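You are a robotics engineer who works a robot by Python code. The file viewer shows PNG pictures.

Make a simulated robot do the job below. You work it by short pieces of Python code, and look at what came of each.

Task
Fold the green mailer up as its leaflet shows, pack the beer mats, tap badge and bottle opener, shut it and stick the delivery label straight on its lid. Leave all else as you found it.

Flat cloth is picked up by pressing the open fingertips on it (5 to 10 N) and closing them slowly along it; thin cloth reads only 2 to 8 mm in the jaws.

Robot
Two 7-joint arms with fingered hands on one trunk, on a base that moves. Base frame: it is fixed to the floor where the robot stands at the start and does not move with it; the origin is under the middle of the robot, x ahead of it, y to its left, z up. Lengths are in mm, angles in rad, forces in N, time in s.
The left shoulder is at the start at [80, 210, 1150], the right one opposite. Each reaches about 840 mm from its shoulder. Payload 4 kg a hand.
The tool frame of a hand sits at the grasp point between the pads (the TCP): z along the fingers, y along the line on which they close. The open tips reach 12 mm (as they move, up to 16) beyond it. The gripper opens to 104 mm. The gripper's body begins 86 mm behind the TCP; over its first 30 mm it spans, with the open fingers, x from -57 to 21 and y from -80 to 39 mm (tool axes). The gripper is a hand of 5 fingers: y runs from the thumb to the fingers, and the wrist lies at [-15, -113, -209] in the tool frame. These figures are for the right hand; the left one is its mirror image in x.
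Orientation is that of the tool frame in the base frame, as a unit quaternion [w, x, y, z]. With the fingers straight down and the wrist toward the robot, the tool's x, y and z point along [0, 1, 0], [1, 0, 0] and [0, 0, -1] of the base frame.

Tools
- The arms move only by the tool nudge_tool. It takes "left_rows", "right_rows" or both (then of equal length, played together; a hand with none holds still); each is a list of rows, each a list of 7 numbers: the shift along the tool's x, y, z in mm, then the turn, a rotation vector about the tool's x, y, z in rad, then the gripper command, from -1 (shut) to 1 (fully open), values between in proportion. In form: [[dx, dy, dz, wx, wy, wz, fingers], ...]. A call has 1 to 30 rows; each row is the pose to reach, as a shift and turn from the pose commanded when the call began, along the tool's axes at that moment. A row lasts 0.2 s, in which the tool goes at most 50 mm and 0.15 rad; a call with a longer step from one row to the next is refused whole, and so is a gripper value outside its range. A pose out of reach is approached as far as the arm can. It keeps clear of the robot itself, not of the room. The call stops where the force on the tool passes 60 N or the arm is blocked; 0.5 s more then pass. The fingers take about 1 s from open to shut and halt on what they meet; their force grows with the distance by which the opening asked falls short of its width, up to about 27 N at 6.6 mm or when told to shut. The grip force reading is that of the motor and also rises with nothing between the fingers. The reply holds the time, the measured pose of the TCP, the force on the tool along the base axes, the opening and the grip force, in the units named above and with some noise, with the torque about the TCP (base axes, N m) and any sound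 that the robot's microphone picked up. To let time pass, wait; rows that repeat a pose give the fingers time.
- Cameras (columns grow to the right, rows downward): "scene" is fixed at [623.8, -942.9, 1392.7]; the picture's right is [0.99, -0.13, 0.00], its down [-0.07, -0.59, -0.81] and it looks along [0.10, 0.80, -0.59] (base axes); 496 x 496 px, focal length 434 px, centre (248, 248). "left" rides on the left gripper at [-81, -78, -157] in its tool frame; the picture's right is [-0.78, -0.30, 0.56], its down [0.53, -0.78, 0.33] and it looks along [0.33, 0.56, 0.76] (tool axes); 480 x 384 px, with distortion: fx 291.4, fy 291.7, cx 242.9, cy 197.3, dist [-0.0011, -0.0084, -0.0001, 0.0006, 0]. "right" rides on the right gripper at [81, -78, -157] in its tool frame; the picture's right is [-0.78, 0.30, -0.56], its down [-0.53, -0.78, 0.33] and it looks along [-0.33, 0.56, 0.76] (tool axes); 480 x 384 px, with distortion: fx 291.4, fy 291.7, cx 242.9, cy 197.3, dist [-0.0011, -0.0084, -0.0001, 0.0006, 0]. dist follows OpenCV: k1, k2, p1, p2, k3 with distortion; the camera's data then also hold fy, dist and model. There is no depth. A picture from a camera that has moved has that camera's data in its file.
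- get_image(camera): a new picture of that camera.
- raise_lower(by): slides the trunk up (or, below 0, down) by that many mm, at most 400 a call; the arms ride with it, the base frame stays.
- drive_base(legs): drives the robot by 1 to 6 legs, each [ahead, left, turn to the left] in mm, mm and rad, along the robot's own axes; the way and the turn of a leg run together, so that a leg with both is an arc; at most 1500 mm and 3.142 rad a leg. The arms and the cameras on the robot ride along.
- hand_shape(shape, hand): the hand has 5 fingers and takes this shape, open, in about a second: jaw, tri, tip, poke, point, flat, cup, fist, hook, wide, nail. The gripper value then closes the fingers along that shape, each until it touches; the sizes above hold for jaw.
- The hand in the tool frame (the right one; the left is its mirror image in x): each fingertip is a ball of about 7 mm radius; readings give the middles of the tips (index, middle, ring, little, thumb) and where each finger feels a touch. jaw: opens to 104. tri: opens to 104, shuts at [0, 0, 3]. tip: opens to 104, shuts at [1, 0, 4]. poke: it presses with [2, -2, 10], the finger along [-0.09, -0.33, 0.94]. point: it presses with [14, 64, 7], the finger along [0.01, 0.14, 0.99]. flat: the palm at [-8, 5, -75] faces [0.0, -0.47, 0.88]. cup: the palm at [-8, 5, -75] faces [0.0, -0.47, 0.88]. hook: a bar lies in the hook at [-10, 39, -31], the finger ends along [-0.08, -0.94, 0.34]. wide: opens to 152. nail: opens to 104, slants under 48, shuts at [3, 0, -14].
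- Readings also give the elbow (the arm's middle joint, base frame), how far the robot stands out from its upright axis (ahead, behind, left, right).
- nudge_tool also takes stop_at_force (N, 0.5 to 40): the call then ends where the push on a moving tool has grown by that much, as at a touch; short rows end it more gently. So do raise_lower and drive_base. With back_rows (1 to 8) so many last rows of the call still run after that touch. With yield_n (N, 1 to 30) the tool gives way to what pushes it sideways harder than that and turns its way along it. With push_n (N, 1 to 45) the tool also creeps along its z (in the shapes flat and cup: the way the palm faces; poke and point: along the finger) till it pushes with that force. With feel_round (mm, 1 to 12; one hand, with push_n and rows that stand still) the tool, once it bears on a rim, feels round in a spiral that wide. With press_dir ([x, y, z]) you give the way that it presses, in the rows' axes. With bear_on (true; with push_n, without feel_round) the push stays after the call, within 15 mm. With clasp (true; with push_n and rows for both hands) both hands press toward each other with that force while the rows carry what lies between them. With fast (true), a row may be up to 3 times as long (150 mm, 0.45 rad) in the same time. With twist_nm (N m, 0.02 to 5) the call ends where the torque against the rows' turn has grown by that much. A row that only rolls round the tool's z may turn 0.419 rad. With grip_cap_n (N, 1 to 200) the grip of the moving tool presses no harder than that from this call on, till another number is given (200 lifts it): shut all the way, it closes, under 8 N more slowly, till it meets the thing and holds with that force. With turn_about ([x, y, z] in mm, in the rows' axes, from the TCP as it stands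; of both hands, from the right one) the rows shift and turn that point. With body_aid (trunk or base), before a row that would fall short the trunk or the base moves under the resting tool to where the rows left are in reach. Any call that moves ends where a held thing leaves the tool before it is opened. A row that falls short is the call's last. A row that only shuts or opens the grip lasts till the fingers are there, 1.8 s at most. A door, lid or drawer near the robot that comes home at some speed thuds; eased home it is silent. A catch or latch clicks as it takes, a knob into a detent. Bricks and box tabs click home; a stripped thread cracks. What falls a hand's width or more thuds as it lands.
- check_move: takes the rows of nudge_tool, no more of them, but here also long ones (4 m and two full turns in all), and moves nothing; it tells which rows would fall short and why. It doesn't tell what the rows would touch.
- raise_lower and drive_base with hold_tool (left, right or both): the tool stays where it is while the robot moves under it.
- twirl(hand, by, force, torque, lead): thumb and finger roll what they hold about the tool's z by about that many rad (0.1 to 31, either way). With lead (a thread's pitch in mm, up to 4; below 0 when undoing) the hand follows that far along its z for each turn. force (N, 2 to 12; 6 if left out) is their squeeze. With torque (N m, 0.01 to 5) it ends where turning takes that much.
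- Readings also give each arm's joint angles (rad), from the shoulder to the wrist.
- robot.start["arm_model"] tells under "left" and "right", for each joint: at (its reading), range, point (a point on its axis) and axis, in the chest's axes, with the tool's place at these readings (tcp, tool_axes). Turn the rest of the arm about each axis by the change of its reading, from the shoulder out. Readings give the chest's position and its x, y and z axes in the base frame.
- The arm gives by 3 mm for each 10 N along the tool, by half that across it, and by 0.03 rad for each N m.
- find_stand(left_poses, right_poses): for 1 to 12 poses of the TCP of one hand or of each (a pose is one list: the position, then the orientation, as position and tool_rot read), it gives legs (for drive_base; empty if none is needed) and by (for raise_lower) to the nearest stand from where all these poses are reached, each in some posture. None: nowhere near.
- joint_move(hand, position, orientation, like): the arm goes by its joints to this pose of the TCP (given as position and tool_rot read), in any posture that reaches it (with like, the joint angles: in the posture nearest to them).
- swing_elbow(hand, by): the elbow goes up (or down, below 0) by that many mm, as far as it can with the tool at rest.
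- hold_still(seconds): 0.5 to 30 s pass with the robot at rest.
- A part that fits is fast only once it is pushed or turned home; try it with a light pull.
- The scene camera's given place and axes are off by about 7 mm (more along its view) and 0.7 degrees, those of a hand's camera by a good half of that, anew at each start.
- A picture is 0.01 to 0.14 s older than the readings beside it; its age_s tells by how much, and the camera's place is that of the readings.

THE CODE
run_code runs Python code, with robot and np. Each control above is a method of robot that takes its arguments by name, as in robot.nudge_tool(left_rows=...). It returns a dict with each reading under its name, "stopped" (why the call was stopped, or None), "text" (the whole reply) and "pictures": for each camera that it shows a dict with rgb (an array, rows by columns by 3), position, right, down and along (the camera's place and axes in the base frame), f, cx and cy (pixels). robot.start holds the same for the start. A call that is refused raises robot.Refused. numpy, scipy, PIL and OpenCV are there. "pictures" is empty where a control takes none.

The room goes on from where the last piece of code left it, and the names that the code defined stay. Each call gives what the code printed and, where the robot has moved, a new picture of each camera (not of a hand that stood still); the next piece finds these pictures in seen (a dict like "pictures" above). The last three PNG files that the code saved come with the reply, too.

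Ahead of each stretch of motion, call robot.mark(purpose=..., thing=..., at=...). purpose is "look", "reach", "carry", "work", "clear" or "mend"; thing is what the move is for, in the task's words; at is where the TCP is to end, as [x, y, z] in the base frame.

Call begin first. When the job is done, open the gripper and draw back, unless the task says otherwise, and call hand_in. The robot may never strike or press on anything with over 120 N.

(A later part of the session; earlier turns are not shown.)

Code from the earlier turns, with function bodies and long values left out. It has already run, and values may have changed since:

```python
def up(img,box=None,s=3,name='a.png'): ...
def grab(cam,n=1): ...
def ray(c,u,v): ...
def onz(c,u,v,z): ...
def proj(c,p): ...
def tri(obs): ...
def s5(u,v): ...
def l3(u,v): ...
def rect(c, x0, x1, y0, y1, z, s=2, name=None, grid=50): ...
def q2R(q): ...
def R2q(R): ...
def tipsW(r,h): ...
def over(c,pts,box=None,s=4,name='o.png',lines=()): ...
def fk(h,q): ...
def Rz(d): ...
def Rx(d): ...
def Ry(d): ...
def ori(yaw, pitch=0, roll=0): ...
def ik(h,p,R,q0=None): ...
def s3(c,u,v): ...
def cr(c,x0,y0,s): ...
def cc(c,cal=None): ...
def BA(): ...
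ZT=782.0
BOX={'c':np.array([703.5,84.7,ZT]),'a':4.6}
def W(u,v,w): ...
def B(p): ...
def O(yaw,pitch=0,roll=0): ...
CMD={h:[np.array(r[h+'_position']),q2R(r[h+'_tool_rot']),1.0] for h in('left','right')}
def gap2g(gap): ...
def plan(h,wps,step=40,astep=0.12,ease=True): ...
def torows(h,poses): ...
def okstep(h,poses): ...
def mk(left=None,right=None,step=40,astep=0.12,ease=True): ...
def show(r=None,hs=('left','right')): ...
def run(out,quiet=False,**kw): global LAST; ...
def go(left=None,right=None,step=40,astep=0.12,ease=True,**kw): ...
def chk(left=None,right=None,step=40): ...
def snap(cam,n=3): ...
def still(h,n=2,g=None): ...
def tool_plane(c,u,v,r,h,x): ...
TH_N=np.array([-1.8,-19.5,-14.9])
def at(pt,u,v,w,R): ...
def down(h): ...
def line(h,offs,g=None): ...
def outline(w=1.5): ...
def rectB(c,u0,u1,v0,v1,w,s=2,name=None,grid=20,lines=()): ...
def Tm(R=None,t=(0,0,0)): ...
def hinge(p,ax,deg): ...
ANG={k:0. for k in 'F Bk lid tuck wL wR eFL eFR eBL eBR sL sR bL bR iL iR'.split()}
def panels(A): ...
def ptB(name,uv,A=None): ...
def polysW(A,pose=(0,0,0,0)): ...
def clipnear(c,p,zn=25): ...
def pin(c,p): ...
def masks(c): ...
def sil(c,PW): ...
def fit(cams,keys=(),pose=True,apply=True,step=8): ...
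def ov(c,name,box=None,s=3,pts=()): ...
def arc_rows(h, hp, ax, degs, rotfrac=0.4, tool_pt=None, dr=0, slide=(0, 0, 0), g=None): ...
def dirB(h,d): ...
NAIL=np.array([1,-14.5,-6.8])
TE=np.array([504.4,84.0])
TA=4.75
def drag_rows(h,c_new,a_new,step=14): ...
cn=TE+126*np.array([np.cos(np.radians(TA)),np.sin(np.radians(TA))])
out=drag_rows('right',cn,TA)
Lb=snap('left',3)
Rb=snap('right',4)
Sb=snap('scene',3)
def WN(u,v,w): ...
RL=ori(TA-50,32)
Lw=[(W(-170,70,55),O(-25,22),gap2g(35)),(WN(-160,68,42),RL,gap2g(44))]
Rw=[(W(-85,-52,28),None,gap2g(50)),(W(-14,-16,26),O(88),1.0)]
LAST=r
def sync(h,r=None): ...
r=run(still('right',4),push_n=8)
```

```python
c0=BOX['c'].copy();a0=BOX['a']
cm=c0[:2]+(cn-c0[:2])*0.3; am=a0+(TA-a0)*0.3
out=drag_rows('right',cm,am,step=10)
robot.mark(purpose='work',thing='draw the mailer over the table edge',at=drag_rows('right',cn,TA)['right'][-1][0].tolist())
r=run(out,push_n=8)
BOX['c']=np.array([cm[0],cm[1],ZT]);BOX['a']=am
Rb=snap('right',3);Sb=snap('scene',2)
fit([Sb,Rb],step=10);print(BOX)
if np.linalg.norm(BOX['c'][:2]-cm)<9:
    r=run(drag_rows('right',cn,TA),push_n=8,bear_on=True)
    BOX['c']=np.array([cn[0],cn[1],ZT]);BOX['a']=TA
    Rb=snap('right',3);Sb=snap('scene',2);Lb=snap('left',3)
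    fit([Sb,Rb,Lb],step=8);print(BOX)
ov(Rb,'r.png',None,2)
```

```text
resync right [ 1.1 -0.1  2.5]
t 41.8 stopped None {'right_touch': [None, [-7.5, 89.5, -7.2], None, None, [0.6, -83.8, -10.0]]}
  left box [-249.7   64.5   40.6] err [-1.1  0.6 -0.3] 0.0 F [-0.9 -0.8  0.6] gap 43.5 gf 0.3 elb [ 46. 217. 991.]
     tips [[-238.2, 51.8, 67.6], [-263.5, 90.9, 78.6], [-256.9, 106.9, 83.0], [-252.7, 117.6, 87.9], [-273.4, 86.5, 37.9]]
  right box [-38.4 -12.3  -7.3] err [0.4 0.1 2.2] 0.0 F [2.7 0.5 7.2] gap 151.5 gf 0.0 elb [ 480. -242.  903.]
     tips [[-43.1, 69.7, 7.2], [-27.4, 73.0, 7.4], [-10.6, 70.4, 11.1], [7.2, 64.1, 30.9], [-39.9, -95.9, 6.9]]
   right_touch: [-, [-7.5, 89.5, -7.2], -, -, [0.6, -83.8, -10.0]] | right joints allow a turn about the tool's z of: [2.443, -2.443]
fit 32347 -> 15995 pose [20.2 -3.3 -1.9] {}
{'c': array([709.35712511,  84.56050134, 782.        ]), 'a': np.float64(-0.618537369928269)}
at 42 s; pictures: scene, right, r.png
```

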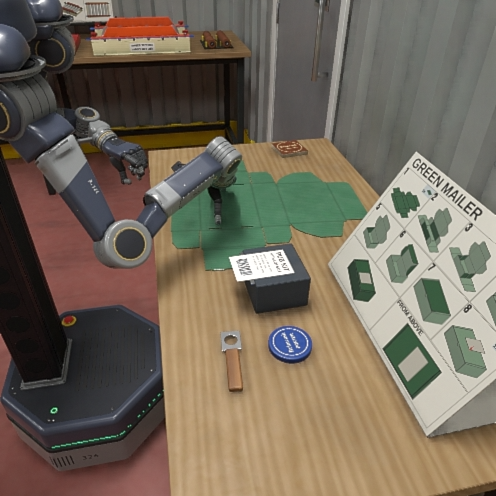

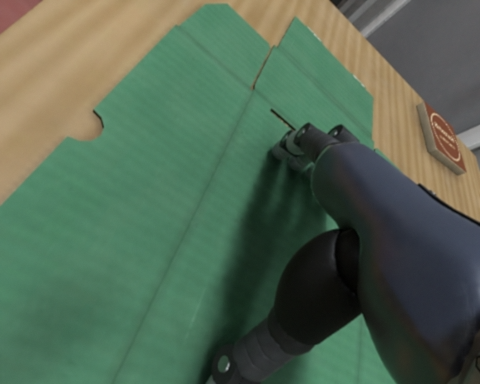

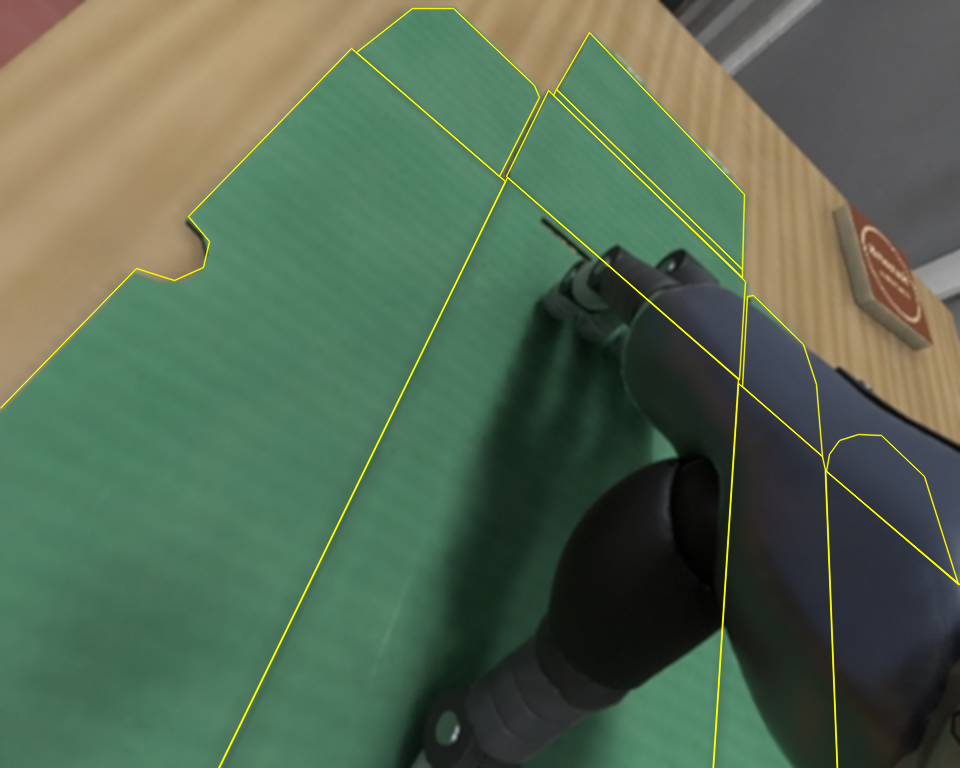

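```python
sync('right');sync('left')
Rn=O(-8,7)
Rw=[(W(-25,-13,8),None,0.8),(W(0,-15,16),O(88),0.55)]
Lw=[(W(-200,52,32),O(-28,18),gap2g(32)),(at(TH_N,-168,42,16,Rn),Rn,gap2g(22)),(at(TH_N,-166,42,7,Rn),Rn,gap2g(22))]
robot.mark(purpose='mend',thing='new hold on the base, thumb to the front wall',at=Lw[-1][0].tolist())
go(Lw,Rw,step=25)
robot.mark(purpose='work',thing='hold the mailer base down',at=W(0,-15,5).tolist())
r=run(still('right',7),push_n=26,bear_on=True)
Rb=snap('right',3);Sb=snap('scene',2);Lb=snap('left',3)
fit([Sb,Rb,Lb],step=6);print(BOX);show()
ov(Rb,'r.png',None,2);ov(Lb,'l.png',None,2)
```

```text
resync left [-69.5  12.9  40.7]
resync right [-27.9  -1.3  -6.3]
t 43.1 stopped stopped in row 4 (right hand): the held thing left the tool; the commanded pose is now the measured one {'right_touch': [None, None, None, None, [-4.8, -57.6, 8.7]]}
  left box [-214.4   53.    35.3] err [0. 0. 0.] 0.0 F [ 0.4  0.5 -0.6] gap 23.1 gf 21.3 elb [ 55. 193. 977.]
     tips [[-215.0, 48.8, 58.6], [-228.6, 74.0, 82.4], [-225.5, 90.3, 87.8], [-221.8, 100.3, 91.9], [-229.6, 59.5, 49.6]]
  right box [-27.9 -16.6   9.7] err [-0.2 -0.8  3.2] 0.0 F [-1.4 -5.2 10.7] gap 130.6 gf 26.9 elb [ 495. -247.  910.]
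     tips [[-32.7, 39.7, 9.5], [-17.0, 50.4, 13.3], [0.0, 60.3, 20.2], [16.2, 56.8, 40.9], [-28.2, -68.4, 8.6]]
   right_touch: [-, -, -, -, [-4.8, -57.6, 8.7]] | left joints allow a turn about the tool's z of: [1.571, -0.175] | right joints allow a turn about the tool's z of: [2.269, -2.443] | stopped in row 4 (right hand): the held thing left the tool; the commanded pose is now the measured one
resync right [-1.6  3.8  1.8]
t 45.9 stopped None {'right_touch': [[5.8, 62.8, 5.7], [-9.2, 64.9, 6.1], None, None, [3.3, -66.4, 5.1]]}
  left box [-216.5   54.    35.5] err [-2.   1.   0.2] 0.0 F [ 0.3 -0.4  0.8] gap 34.5 gf 0.0 elb [ 55. 193. 977.]
     tips [[-202.7, 43.1, 57.4], [-229.5, 74.0, 77.1], [-225.9, 90.9, 83.2], [-222.3, 102.1, 89.7], [-241.5, 67.8, 39.8]]
  right box [-29.3 -12.    8.3] err [-0.1  0.1  7.6] 0.0 F [-0.2  0.5 25.4] gap 118.3 gf 3.3 elb [ 492. -245.  908.]
     tips [[-35.9, 50.7, 8.6], [-18.2, 51.2, 8.4], [-2.1, 53.7, 11.6], [13.1, 52.6, 32.3], [-28.1, -73.2, 9.1]]
   left_mean force: [-0.09, -0.05, -0.11] | right_mean force: [-0.49, -1.85, 26.83] | right_still pressing with: 26 | right_touch: [[5.8, 62.8, 5.7], [-9.2, 64.9, 6.1], -, -, [3.3, -66.4, 5.1]] | right joints allow a turn about the tool's z of: [2.443, -2.443]
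fit 20933 -> 16941 pose [ 2.6  8.9 -0.7] {}
{'c': array([712.04426723,  93.40857081, 782.        ]), 'a': np.float64(-1.3048835437014241)}
t 45.9 stopped None {'right_touch': [[5.8, 62.8, 5.7], [-9.2, 64.9, 6.1], None, None, [3.3, -66.4, 5.1]]}
  left box [-219.6   42.5   35.5] err [-2.   1.   0.2] 0.0 F [ 0.3 -0.4  0.8] gap 34.5 gf 0.0 elb [ 55. 193. 977.]
     tips [[-205.7, 31.8, 57.4], [-232.9, 62.3, 77.1], [-229.4, 79.3, 83.2], [-226.0, 90.5, 89.7], [-244.8, 56.0, 39.8]]
  right box [-31.7 -21.2   8.3] err [-0.1  0.1  7.6] 0.0 F [-0.2  0.5 25.4] gap 118.3 gf 3.3 elb [ 492. -245.  908.]
     tips [[-38.9, 41.4, 8.6], [-21.3, 42.1, 8.4], [-5.2, 44.7, 11.6], [10.0, 43.9, 32.3], [-29.7, -82.4, 9.1]]
   left_mean force: [-0.09, -0.05, -0.11] | right_mean force: [-0.49, -1.85, 26.83] | right_still pressing with: 26 | right_touch: [[5.8, 62.8, 5.7], [-9.2, 64.9, 6.1], -, -, [3.3, -66.4, 5.1]] | right joints allow a turn about the tool's z of: [2.443, -2.443]
at 46 s; pictures: scene, right, left, r.png, l.png
```

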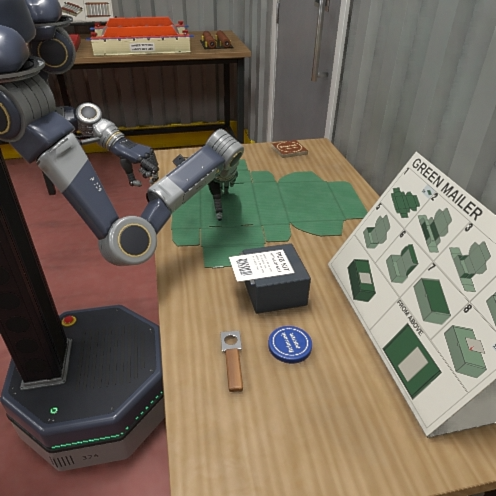

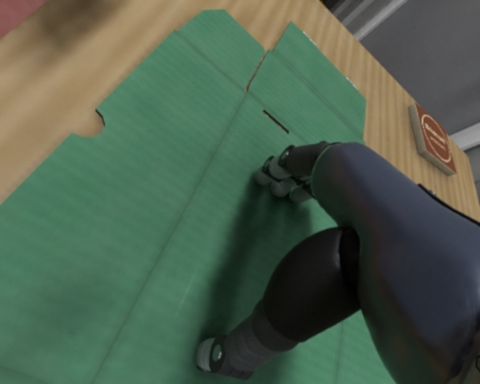

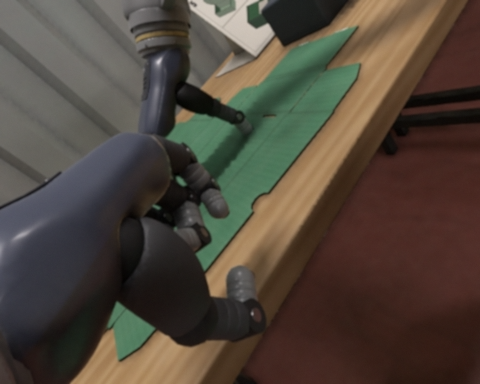

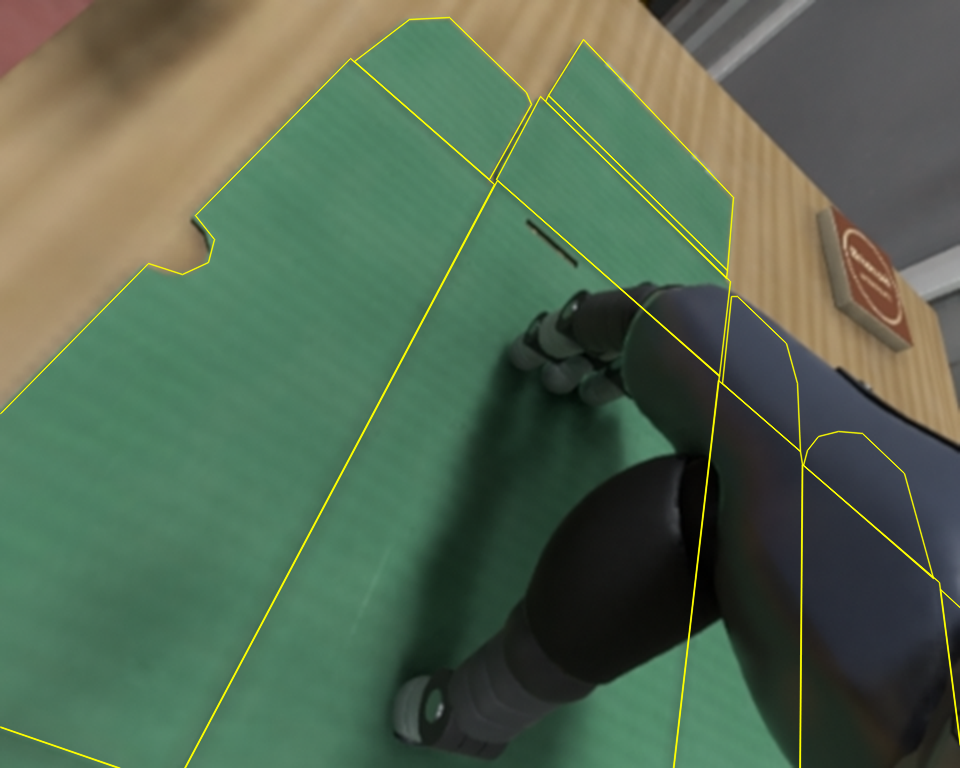

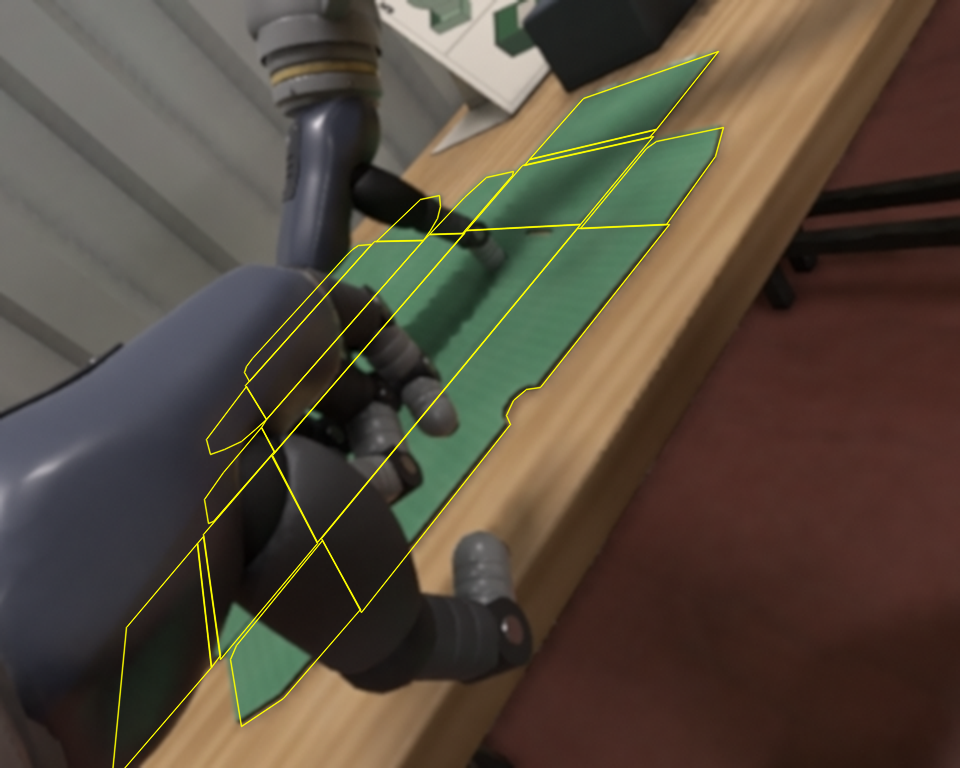

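```python
sync('left'); CMD['left'][2]=gap2g(34); CMD['right'][2]=0.55
Rn=O(-8,7)
Rw=[(W(-29,-20,15),None,None),(W(-4,-12,15),O(88),None),(W(0,-10,11),O(88),None)]
Lw=[(at(TH_N,-175,30,20,Rn),Rn,gap2g(22)),(at(TH_N,-166,25,7,Rn),Rn,gap2g(22))]
robot.mark(purpose='mend',thing='new hold on the base, thumb to the front wall',at=Lw[-1][0].tolist())
r=go(Lw,Rw,step=20,quiet=True); assert not r['stopped'],r['stopped']
robot.mark(purpose='work',thing='hold the mailer base down',at=W(0,-10,8).tolist())
r=run(still('right',6),push_n=27,bear_on=True,quiet=True)
Rb=snap('right',3);Sb=snap('scene',2);Lb=snap('left',3)
fit([Sb,Rb,Lb],step=6);print(BOX);show()
ov(Lb,'l.png',(160,130,400,340),5)
```

```text
Traceback (most recent call last):
  File "code29", line 7, in <module>
    r=go(Lw,Rw,step=20,quiet=True); assert not r['stopped'],r['stopped']
                                           ^^^^^^^^^^^^^^^^
AssertionError: stopped in row 3 (right hand): the held thing left the tool; the commanded pose is now the measured one
at 48 s; pictures: scene, right, left
```

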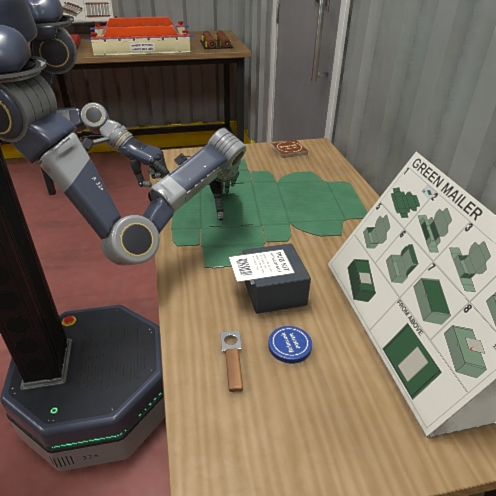

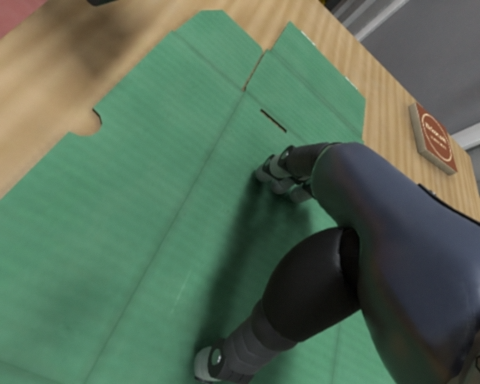

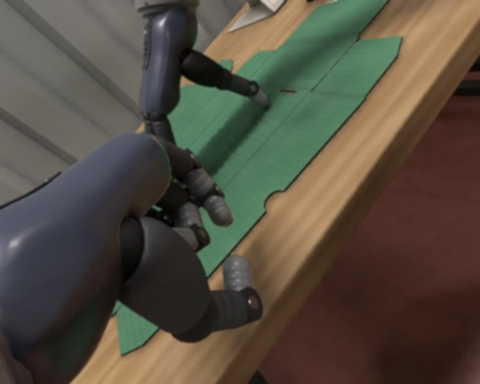

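```python
show(); print(LAST['right_fingertips'],LAST['left_fingertips'])
```

```text
t 47.6 stopped stopped in row 3 (right hand): the held thing left the tool; the commanded pose is now the measured one {}
  left box [-194.3   39.5   32.3] err [0. 0. 0.] 0.0 F [ 0.2  0.5 -0.5] gap 25.4 gf 6.2 elb [ 77. 198. 955.]
     tips [[-184.3, 32.1, 52.0], [-207.1, 56.5, 78.6], [-204.4, 72.6, 84.3], [-203.5, 84.5, 90.5], [-214.7, 47.4, 42.3]]
  right box [-27.8 -23.1   9.2] err [0. 0. 0.] 0.0 F [-0.2  0.6 -0.1] gap 115.0 gf 0.0 elb [ 494. -246.  911.]
     tips [[-34.5, 43.1, 9.8], [-18.3, 43.2, 9.1], [-1.5, 42.9, 12.0], [13.9, 42.1, 32.5], [-27.1, -89.2, 11.5]]
   left joints allow a turn about the tool's z of: [1.396, 0.0] | right joints allow a turn about the tool's z of: [2.269, -2.443] | stopped in row 3 (right hand): the held thing left the tool; the commanded pose is now the measured one
[[5.8, 66.3, -0.7], [-10.4, 66.2, -0.1], [-27.2, 65.7, -3.0], [-42.5, 64.7, -23.6], [0.1, -66.1, -2.2]] [[-2.7, 17.5, -15.1], [9.2, -4.1, -50.0], [24.8, -6.5, -57.0], [35.9, -8.7, -64.3], [-1.7, -17.8, -16.0]]
at 48 s; pictures: none, as the robot has not moved
```

```python
CMD['left'][2]=gap2g(22)
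Rw=[(W(-20,-18,15),None,None),(W(-3,-11,14),O(88),None),(W(0,-10,10),O(88),None)]
r=go(Lw,Rw,step=20,quiet=True); assert not r['stopped'],r['stopped']
robot.mark(purpose='work',thing='hold the mailer base down',at=W(0,-10,8).tolist())
r=run(still('right',6),push_n=27,bear_on=True,quiet=True)
Rb=snap('right',3);Sb=snap('scene',2);Lb=snap('left',3)
fit([Sb,Rb,Lb],step=6);print(BOX);show()
ov(Lb,'l.png',(160,130,400,340),5)
```

```text
fit 16931 -> 16799 pose [ 0.5  0.3 -0.1] {}
{'c': array([712.58616562,  93.72563332, 782.        ]), 'a': np.float64(-1.3636510638890742)}
t 51.2 stopped None {'right_touch': [None, [-8.4, 68.9, 7.1], None, None, [2.0, -73.3, 2.6]]}
  left box [-144.2   23.8   -6.1] err [ 1.2  0.5 -0.7] 0.005 F [-0.4  0.3 -0.2] gap 22.5 gf 0.1 elb [145. 201. 894.]
     tips [[-129.0, 18.6, 10.1], [-152.7, 34.1, 40.6], [-153.9, 50.5, 47.6], [-154.5, 63.0, 53.6], [-165.3, 24.5, 6.6]]
  right box [-1.1 -7.8  5.1] err [-0.4 -0.6  7.9] 0.0 F [-1.9 -3.3 26.3] gap 117.4 gf 0.0 elb [ 507. -231.  919.]
     tips [[-5.2, 58.6, 7.5], [11.0, 58.1, 7.1], [27.8, 57.1, 10.2], [42.7, 55.2, 31.0], [-2.8, -75.2, 5.9]]
   left_mean force: [-0.05, -0.03, -0.05] | right_mean force: [-0.84, -1.65, 19.34] | right_still pressing with: 27 | right_touch: [-, [-8.4, 68.9, 7.1], -, -, [2.0, -73.3, 2.6]] | right joints allow a turn about the tool's z of: [2.443, -2.269]
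at 51 s; pictures: scene, right, left, l.png
```

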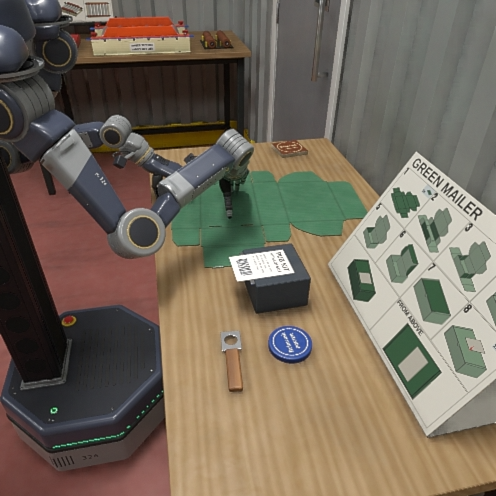

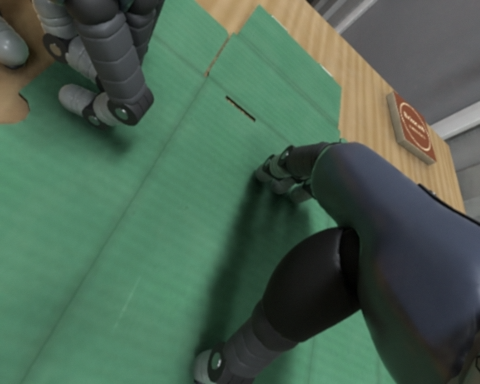

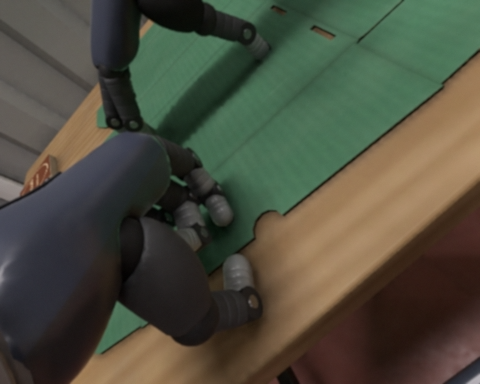

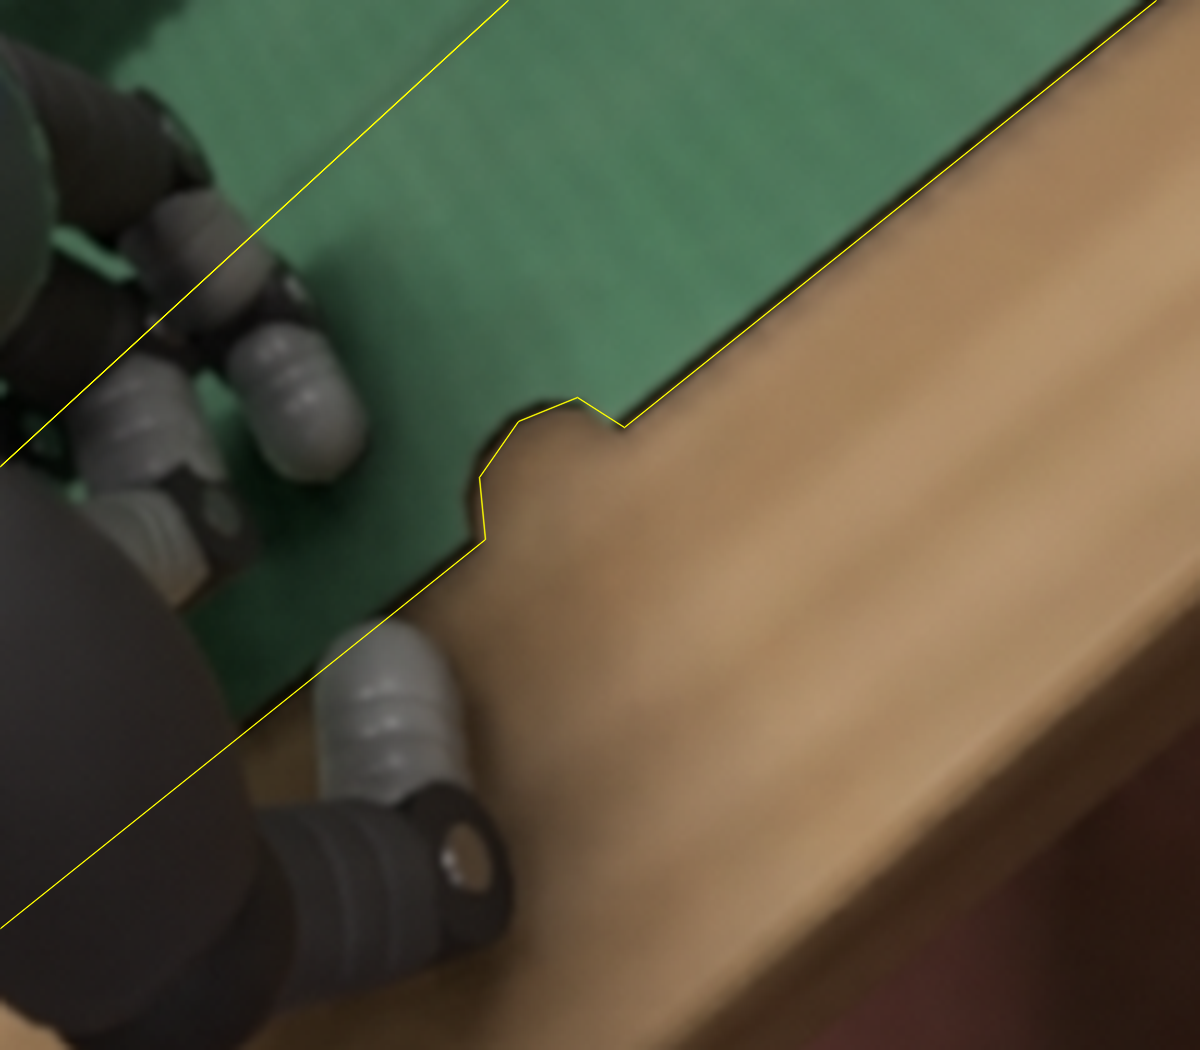

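```python
sync('left')
p,R,g=CMD['left']; R9=O(-8,9); q=B(p+R@TH_N)
out={'left':[(at(TH_N,u,25,w,R9),R9,g) for u,w in [(-164.5,5.6),(-163,5.3),(-161,5.3),(-159,5.3),(-157,5.3),(-155.3,5.3),(-155.3,5.3)]]}
robot.mark(purpose='work',thing='fold the front wall up',at=W(-112,24,46).tolist())
r=run(out,push_n=2.5,press_dir=down('left'))
assert not r['stopped'] and r['left_force'][0]<-3
o=arc_rows('left',(-77,0,-0.5),(0,1,0),[0,0,1.5,3.5,6,9,13,18,23,28,33,38,43,45],0.0,NAIL)
r=run(o,push_n=12,press_dir=dirB('left',(1,0,0)))
Lb=snap('left',3);Rb=snap('right',3);Sb=snap('scene',2)
ANG['F']=25;fit([Sb,Lb,Rb],['F'],step=16)
ov(Rb,'r.png',None,2);ov(Lb,'l.png',None,2)
```

```text
resync left [-4.9 -1.8  0.4]
t 52.9 stopped None {'left_touch': [None, None, None, None, [0.9, -17.6, -7.8]], 'right_touch': [None, [-8.2, 68.9, 7.1], None, None, [2.2, -72.1, 4.3]]}
  left box [-138.5   21.9   -6. ] err [-0.7  0.1  1.3] 0.0 F [-3.7  0.5  4.1] gap 22.6 gf 0.0 elb [147. 200. 896.]
     tips [[-123.8, 16.8, 10.7], [-148.5, 32.5, 40.4], [-150.0, 49.0, 47.2], [-150.8, 61.4, 53.0], [-159.8, 23.1, 6.0]]
  right box [-1.6 -7.9  5.4] err [-0.9 -0.7  8.2] 0.003 F [-1.5 -4.1 26.5] gap 115.6 gf 0.2 elb [ 507. -231.  919.]
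     tips [[-5.7, 58.5, 7.6], [10.5, 58.0, 7.3], [27.2, 57.0, 10.4], [42.2, 55.1, 31.2], [-3.4, -74.6, 6.2]]
   left_touch: [-, -, -, -, [0.9, -17.6, -7.8]] | right_still pressing with: 27 | right_touch: [-, [-8.2, 68.9, 7.1], -, -, [2.2, -72.1, 4.3]] | left joints allow a turn about the tool's z of: [5.061, 0.0]
resync left [18.7 -0.8 -0.2]
t 56.1 stopped None {'right_touch': [None, [-8.6, 70.0, 6.7], None, None, [3.4, -72.4, 4.2]]}
  left box [-98.6  21.4  46.9] err [0. 0. 0.] 0.0 F [ 0.8 -0.5 -0.4] gap 21.9 gf 0.0 elb [236. 239. 858.]
     tips [[-83.9, 16.3, 63.6], [-108.6, 32.0, 93.3], [-110.1, 48.5, 100.1], [-110.9, 61.0, 105.9], [-119.7, 23.0, 58.2]]
  right box [-0.8 -6.2  5.7] err [-0.1  0.9  8.5] 0.005 F [-0.1 -1.6 26.1] gap 116.6 gf 0.0 elb [ 506. -233.  920.]
     tips [[-4.7, 60.2, 7.9], [12.3, 60.1, 7.8], [28.3, 58.5, 10.7], [43.2, 56.5, 31.5], [-4.4, -73.2, 6.2]]
   right_still pressing with: 27 | right_touch: [-, [-8.6, 70.0, 6.7], -, -, [3.4, -72.4, 4.2]] | left joints allow a turn about the tool's z of: [4.363, -0.873]
fit 29185 -> 16579 pose [ 1.2 -0.5 -0.6] {'F': np.float64(0.8)}
at 56 s; pictures: scene, left, r.png, l.png
```

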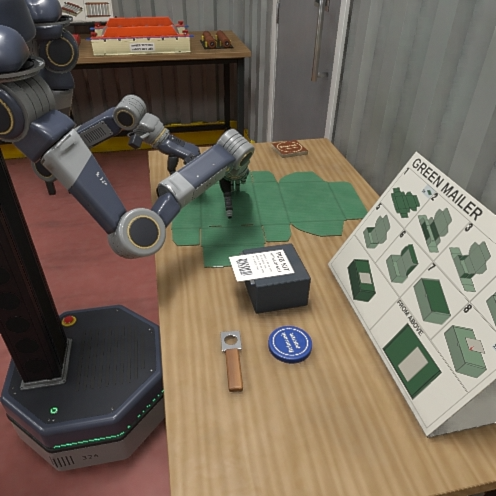

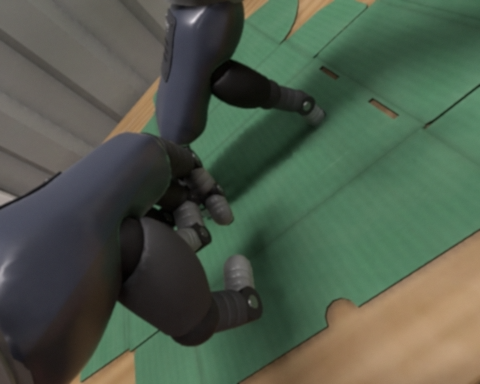

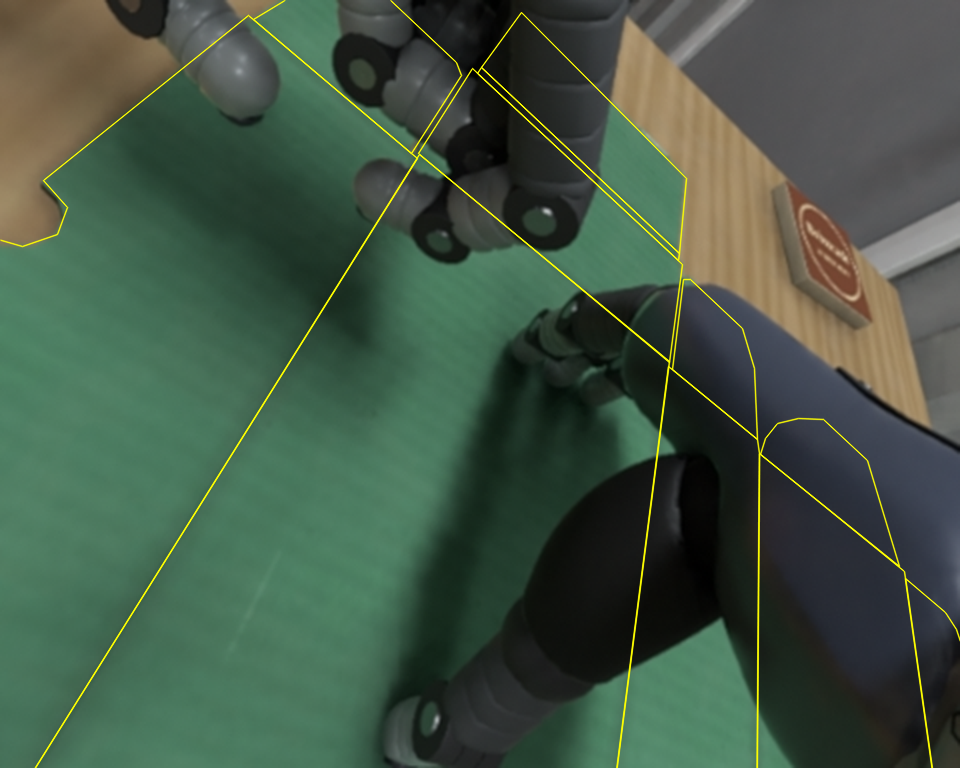

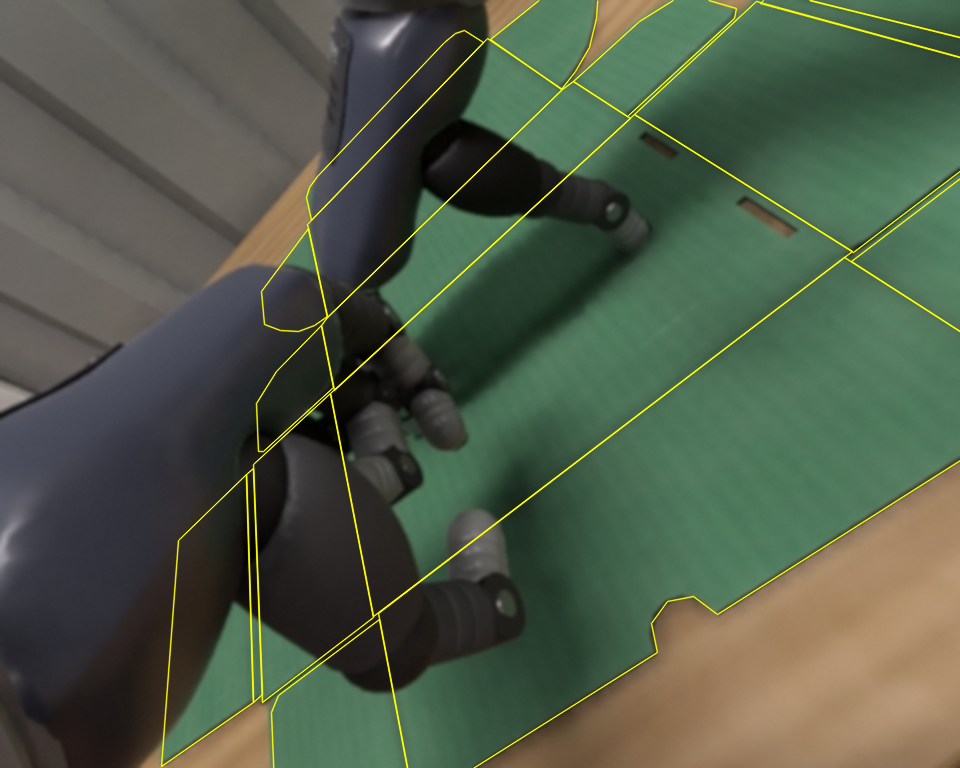

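```python
ANG['F']=0; sync('left'); sync('right')
IX_L=np.array([-0.8,28.8,-13.8]); IX_R=np.array([0.8,28.8,-13.8])
Rh=O(0,-3)
Lw=[(W(-20,95,75),O(-4,3),gap2g(44)),(at(IX_L,161,153,45,Rh),Rh,gap2g(44))]
Rw=[(W(2,-14,22),None,0.7),(W(55,-95,62),O(45),0.7),(at(IX_R,161,-153,58,Rh),Rh,0.7)]
chk(Lw,Rw)
robot.mark(purpose='reach',thing='rear edges of the mailer ears',at=Rw[-1][0].tolist())
r=go(Lw,Rw,step=38,quiet=True); assert not r['stopped'],r['stopped']
r=robot.hand_shape(shape='nail',hand='right');LAST=r;CMD['right'][2]=1.0
r=go([(at(IX_L,160,153,11,Rh),Rh,gap2g(44))],[(at(IX_R,161,-153,40,Rh),Rh,gap2g(44)),(at(IX_R,160,-153,11,Rh),Rh,gap2g(44))],step=14)
print(r['right_fingertips'],r['left_fingertips'])
Lb=snap('left',3);Rb=snap('right',3);Sb=snap('scene',2)
fit([Sb,Lb,Rb],step=4);print(BOX)
ov(Rb,'r.png',None,2);ov(Lb,'l.png',None,2)
```

```text
15 rows: every row is in reach
left fingertips at the last pose, as now bent (base frame): [[870.0, 241.0, 828.0], [851.0, 254.0, 863.0], [848.0, 270.0, 871.0], [848.0, 282.0, 877.0], [834.0, 243.0, 831.0]]
right fingertips at the last pose, as now bent (base frame): [[905.0, -64.0, 820.0], [905.0, -81.0, 819.0], [904.0, -97.0, 822.0], [903.0, -112.0, 844.0], [772.0, -64.0, 830.0]]
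t 62.3 stopped None {}
  left box [132.2 157.8  -1.5] err [ 1.9  3.9 -0.2] 0.002 F [ 0.4  0.1 -0.3] gap 42.9 gf 0.0 elb [469. 354. 924.]
     tips [[161.1, 156.3, 9.7], [130.7, 166.7, 46.2], [128.4, 182.8, 53.7], [127.1, 195.0, 60.0], [103.9, 156.8, 15.5]]
  right box [ 129.1 -156.8   -4.6] err [-1.5 -3.  -3.3] 0.026 F [ 0.5 -0.4  1.1] gap 42.6 gf 0.1 elb [ 495. -236.  908.]
     tips [[158.0, -155.2, 7.4], [128.7, -165.4, 43.3], [125.3, -180.8, 52.1], [125.5, -192.6, 58.3], [102.8, -155.8, 12.6]]
   left joints allow a turn about the tool's z of: [1.396, -1.571] | right joints allow a turn about the tool's z of: [1.745, -1.92]
[[1.4, 28.0, -14.0], [-9.5, -3.7, -47.6], [-25.1, -7.6, -55.8], [-37.0, -7.8, -61.8], [0.7, -27.4, -15.4]] [[-1.5, 28.2, -12.7], [8.9, -4.0, -47.6], [25.0, -6.6, -55.0], [37.2, -8.2, -61.2], [-0.9, -29.2, -15.5]]
fit 28852 -> 28761 pose [-0.4 -0.2 -0. ] {}
{'c': array([713.3622162 ,  92.98225564, 782.        ]), 'a': np.float64(-1.955871190853191)}
at 62 s; pictures: scene, right, left, r.png, l.png
```

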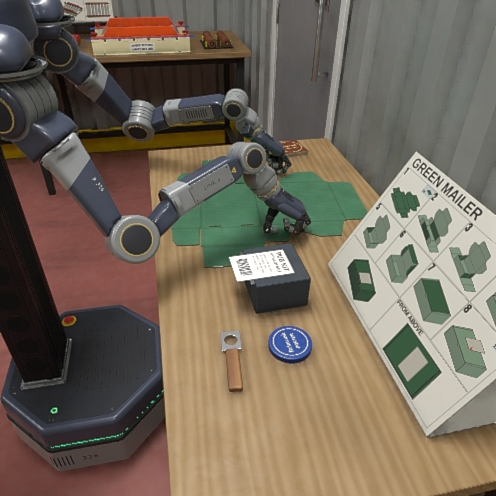

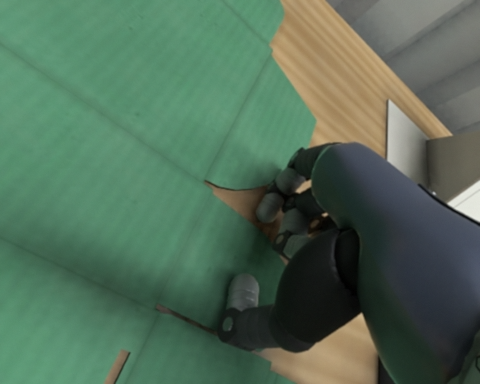

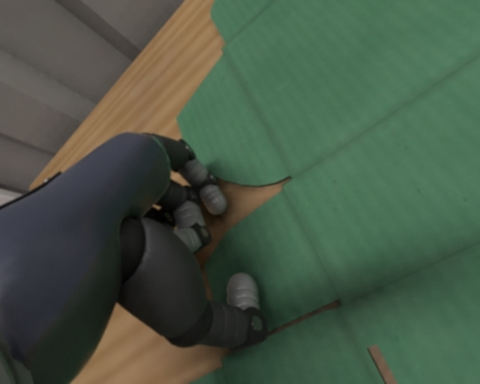

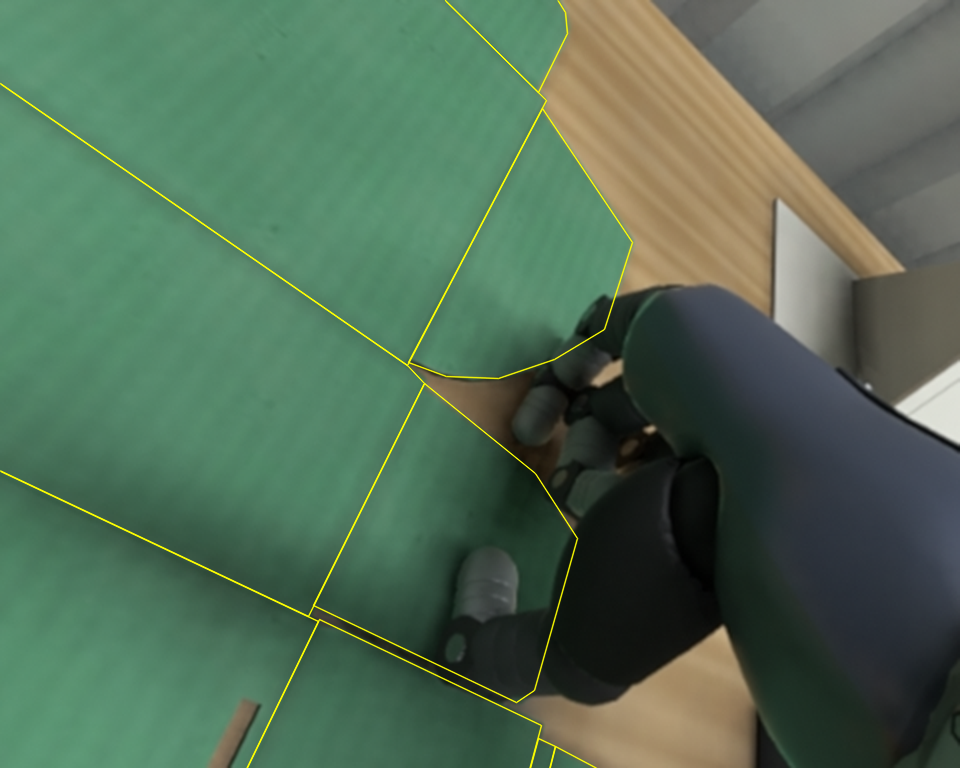

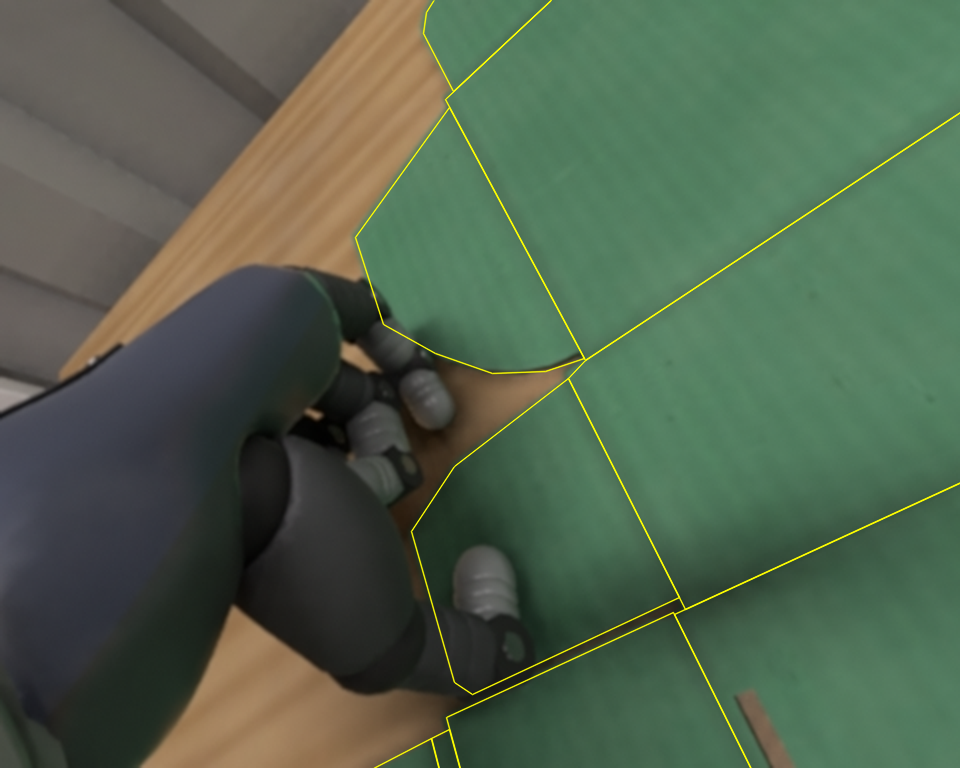

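```python
r_=robot.get_image(camera='scene'); print([k for k in r_.keys()][:8])
sync('left');sync('right')
def both(offs,offsR=None):
    a=line('left',offs); a.update(line('right',offsR or offs)); return a
robot.mark(purpose='work',thing='pull the mailer over the table edge',at=W(-40,-153,-6).tolist())
r=run(both([(0,-1,-2),(-1,-2,-3),(-3,-3,-3),(-6,-3,-3),(-10,-3,-3),(-16,-3,-3),(-22,-3,-3),(-26,-3,-3)],[(0,1,-1),(0,2,-1),(-1,2,-1),(-3,2,-1),(-7,2,-1),(-13,2,-1),(-19,2,-1),(-23,2,-1)]),push_n=2)
Lb=snap('left',3);Rb=snap('right',3);Sb=snap('scene',2)
BOX['c']=W(-10,0,0);fit([Sb,Lb,Rb],step=10);print(BOX)
```

```text
['stopped', 'text', 'taken', 'pictures']
resync left [-1.  -2.4 -2.2]
resync right [ 0.  -1.  -0.4]
t 64.4 stopped None {'left_touch': [[-2.6, 25.9, -7.4], None, None, None, [1.9, -24.6, -6.6]], 'right_touch': [[4.2, 25.6, -7.1], None, None, None, None]}
  left box [105.6 152.6  -6.7] err [0.1 0.1 0.6] 0.0 F [0.5 0.7 1.9] gap 44.5 gf 0.0 elb [449. 357. 910.]
     tips [[136.3, 152.1, 5.1], [104.1, 161.5, 41.0], [101.8, 177.6, 48.6], [100.5, 189.8, 54.9], [77.2, 151.7, 10.3]]
  right box [ 106.6 -155.5   -6. ] err [ 0.2 -0.   0.8] 0.0 F [ 1.2 -0.2  2.5] gap 44.2 gf 0.1 elb [ 479. -233.  896.]
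     tips [[136.3, -155.0, 6.3], [105.7, -163.9, 41.1], [103.3, -179.3, 50.1], [102.9, -189.7, 57.4], [77.4, -154.8, 11.2]]
   left_touch: [[-2.6, 25.9, -7.4], -, -, -, [1.9, -24.6, -6.6]] | right_touch: [[4.2, 25.6, -7.1], -, -, -, -] | left joints allow a turn about the tool's z of: [1.571, -1.92] | right joints allow a turn about the tool's z of: [1.92, -2.094]
fit 33839 -> 30654 pose [-5.   1.2 -0.2] {}
{'c': array([698.43861475,  94.68725738, 782.        ]), 'a': np.float64(-2.1387725194052662)}
at 64 s; pictures: scene, right, left
```

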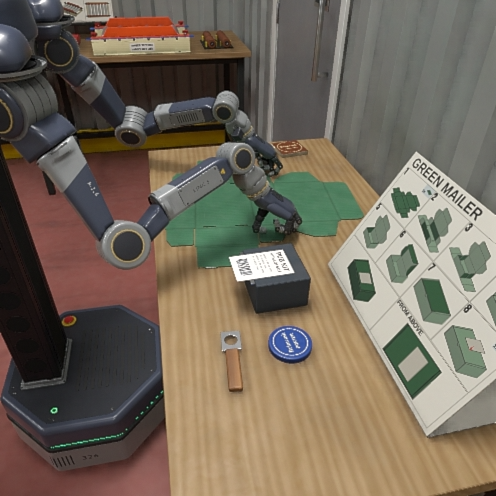

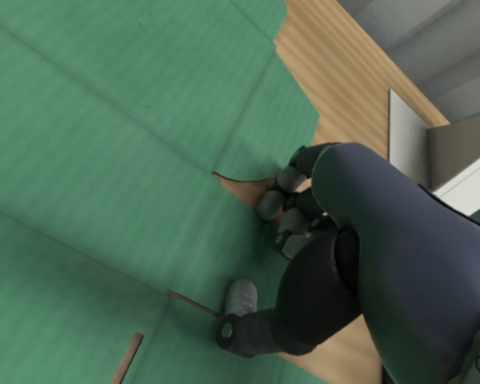

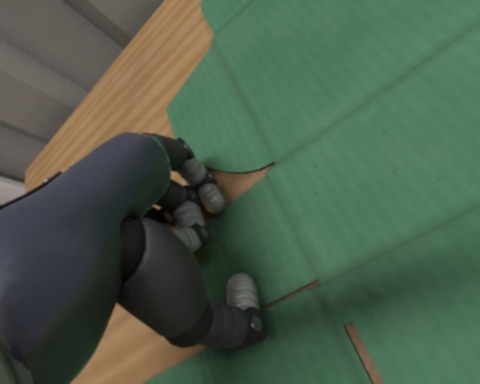

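```python
cn=TE+51*np.array([np.cos(np.radians(TA)),np.sin(np.radians(TA))])
da=TA-BOX['a']; cN=np.array([cn[0],cn[1],ZT])
wp={h:[(cN+Rz(da)@(CMD[h][0]-BOX['c']),Rz(da)@CMD[h][1],None)] for h in CMD}
chk(wp['left'],wp['right'])
robot.mark(purpose='work',thing='pull the mailer over the table edge',at=wp['right'][0][0].tolist())
r=go(wp['left'],wp['right'],step=16,push_n=1.5)
BOX['c']=cN.copy();BOX['a']=TA
Lb=snap('left',3);Rb=snap('right',3);Sb=snap('scene',2)
fit([Sb,Lb,Rb],step=8);print(BOX);show()
ov(Rb,'r.png',None,2);ov(Lb,'l.png',None,2)
```

```text
6 rows: every row is in reach
left fingertips at the last pose, as now bent (base frame): [[692.0, 252.0, 787.0], [660.0, 259.0, 822.0], [656.0, 275.0, 830.0], [654.0, 286.0, 836.0], [633.0, 247.0, 791.0]]
right fingertips at the last pose, as now bent (base frame): [[719.0, -53.0, 787.0], [689.0, -65.0, 822.0], [688.0, -81.0, 831.0], [689.0, -92.0, 838.0], [661.0, -58.0, 792.0]]
resync left [-0.9  0.5  1.8]
resync right [0.7 0.6 0.2]
t 67.3 stopped None {'left_touch': [[-2.7, 24.6, -7.5], None, None, None, None], 'right_touch': [[2.1, 23.3, -8.4], None, None, None, None]}
  left box [-42.9 153.6  -5.5] err [0. 0. 0.] 0.0 F [0.8 0.1 0.4] gap 43.4 gf 0.0 elb [291. 276. 848.]
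     tips [[-12.4, 155.9, 6.8], [-45.6, 162.2, 42.2], [-49.8, 177.9, 49.8], [-52.6, 189.9, 56.1], [-71.0, 149.3, 11.4]]
  right box [  -2.5 -151.8   -6.6] err [0. 0. 0.] 0.0 F [ 0.7 -0.3  0. ] gap 43.9 gf 0.0 elb [ 354. -197.  853.]
     tips [[26.9, -147.6, 5.7], [-2.5, -160.2, 40.5], [-3.0, -175.8, 49.5], [-2.2, -186.1, 56.8], [-31.6, -154.6, 10.5]]
   left_touch: [[-2.7, 24.6, -7.5], -, -, -, -] | right_touch: [[2.1, 23.3, -8.4], -, -, -, -] | left joints allow a turn about the tool's z of: [3.84, -1.047] | right joints allow a turn about the tool's z of: [1.047, -3.84]
fit 27765 -> 26700 pose [ 0.7 -3.4  0.1] {}
{'c': array([556.1573345 ,  84.88299984, 782.        ]), 'a': np.float64(4.889422511955697)}
t 67.3 stopped None {'left_touch': [[-2.7, 24.6, -7.5], None, None, None, None], 'right_touch': [[2.1, 23.3, -8.4], None, None, None, None]}
  left box [118.8 155.4  -5.5] err [0. 0. 0.] 0.0 F [0.8 0.  0.4] gap 43.4 gf 0.0 elb [291. 276. 848.]
     tips [[149.4, 153.9, 6.8], [117.2, 164.2, 42.2], [115.0, 180.3, 49.8], [113.7, 192.5, 56.1], [90.4, 154.5, 11.4]]
  right box [ 121.6 -152.7   -6.6] err [0. 0. 0.] 0.0 F [ 0.7 -0.4  0. ] gap 43.9 gf 0.0 elb [ 354. -197.  853.]
     tips [[151.2, -152.2, 5.7], [120.5, -161.1, 40.5], [118.1, -176.5, 49.5], [117.7, -186.8, 56.8], [92.3, -151.9, 10.5]]
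   left_touch: [[-2.7, 24.6, -7.5], -, -, -, -] | right_touch: [[2.1, 23.3, -8.4], -, -, -, -] | left joints allow a turn about the tool's z of: [3.84, -1.047] | right joints allow a turn about the tool's z of: [1.047, -3.84]
at 67 s; pictures: scene, right, left, r.png, l.png
```

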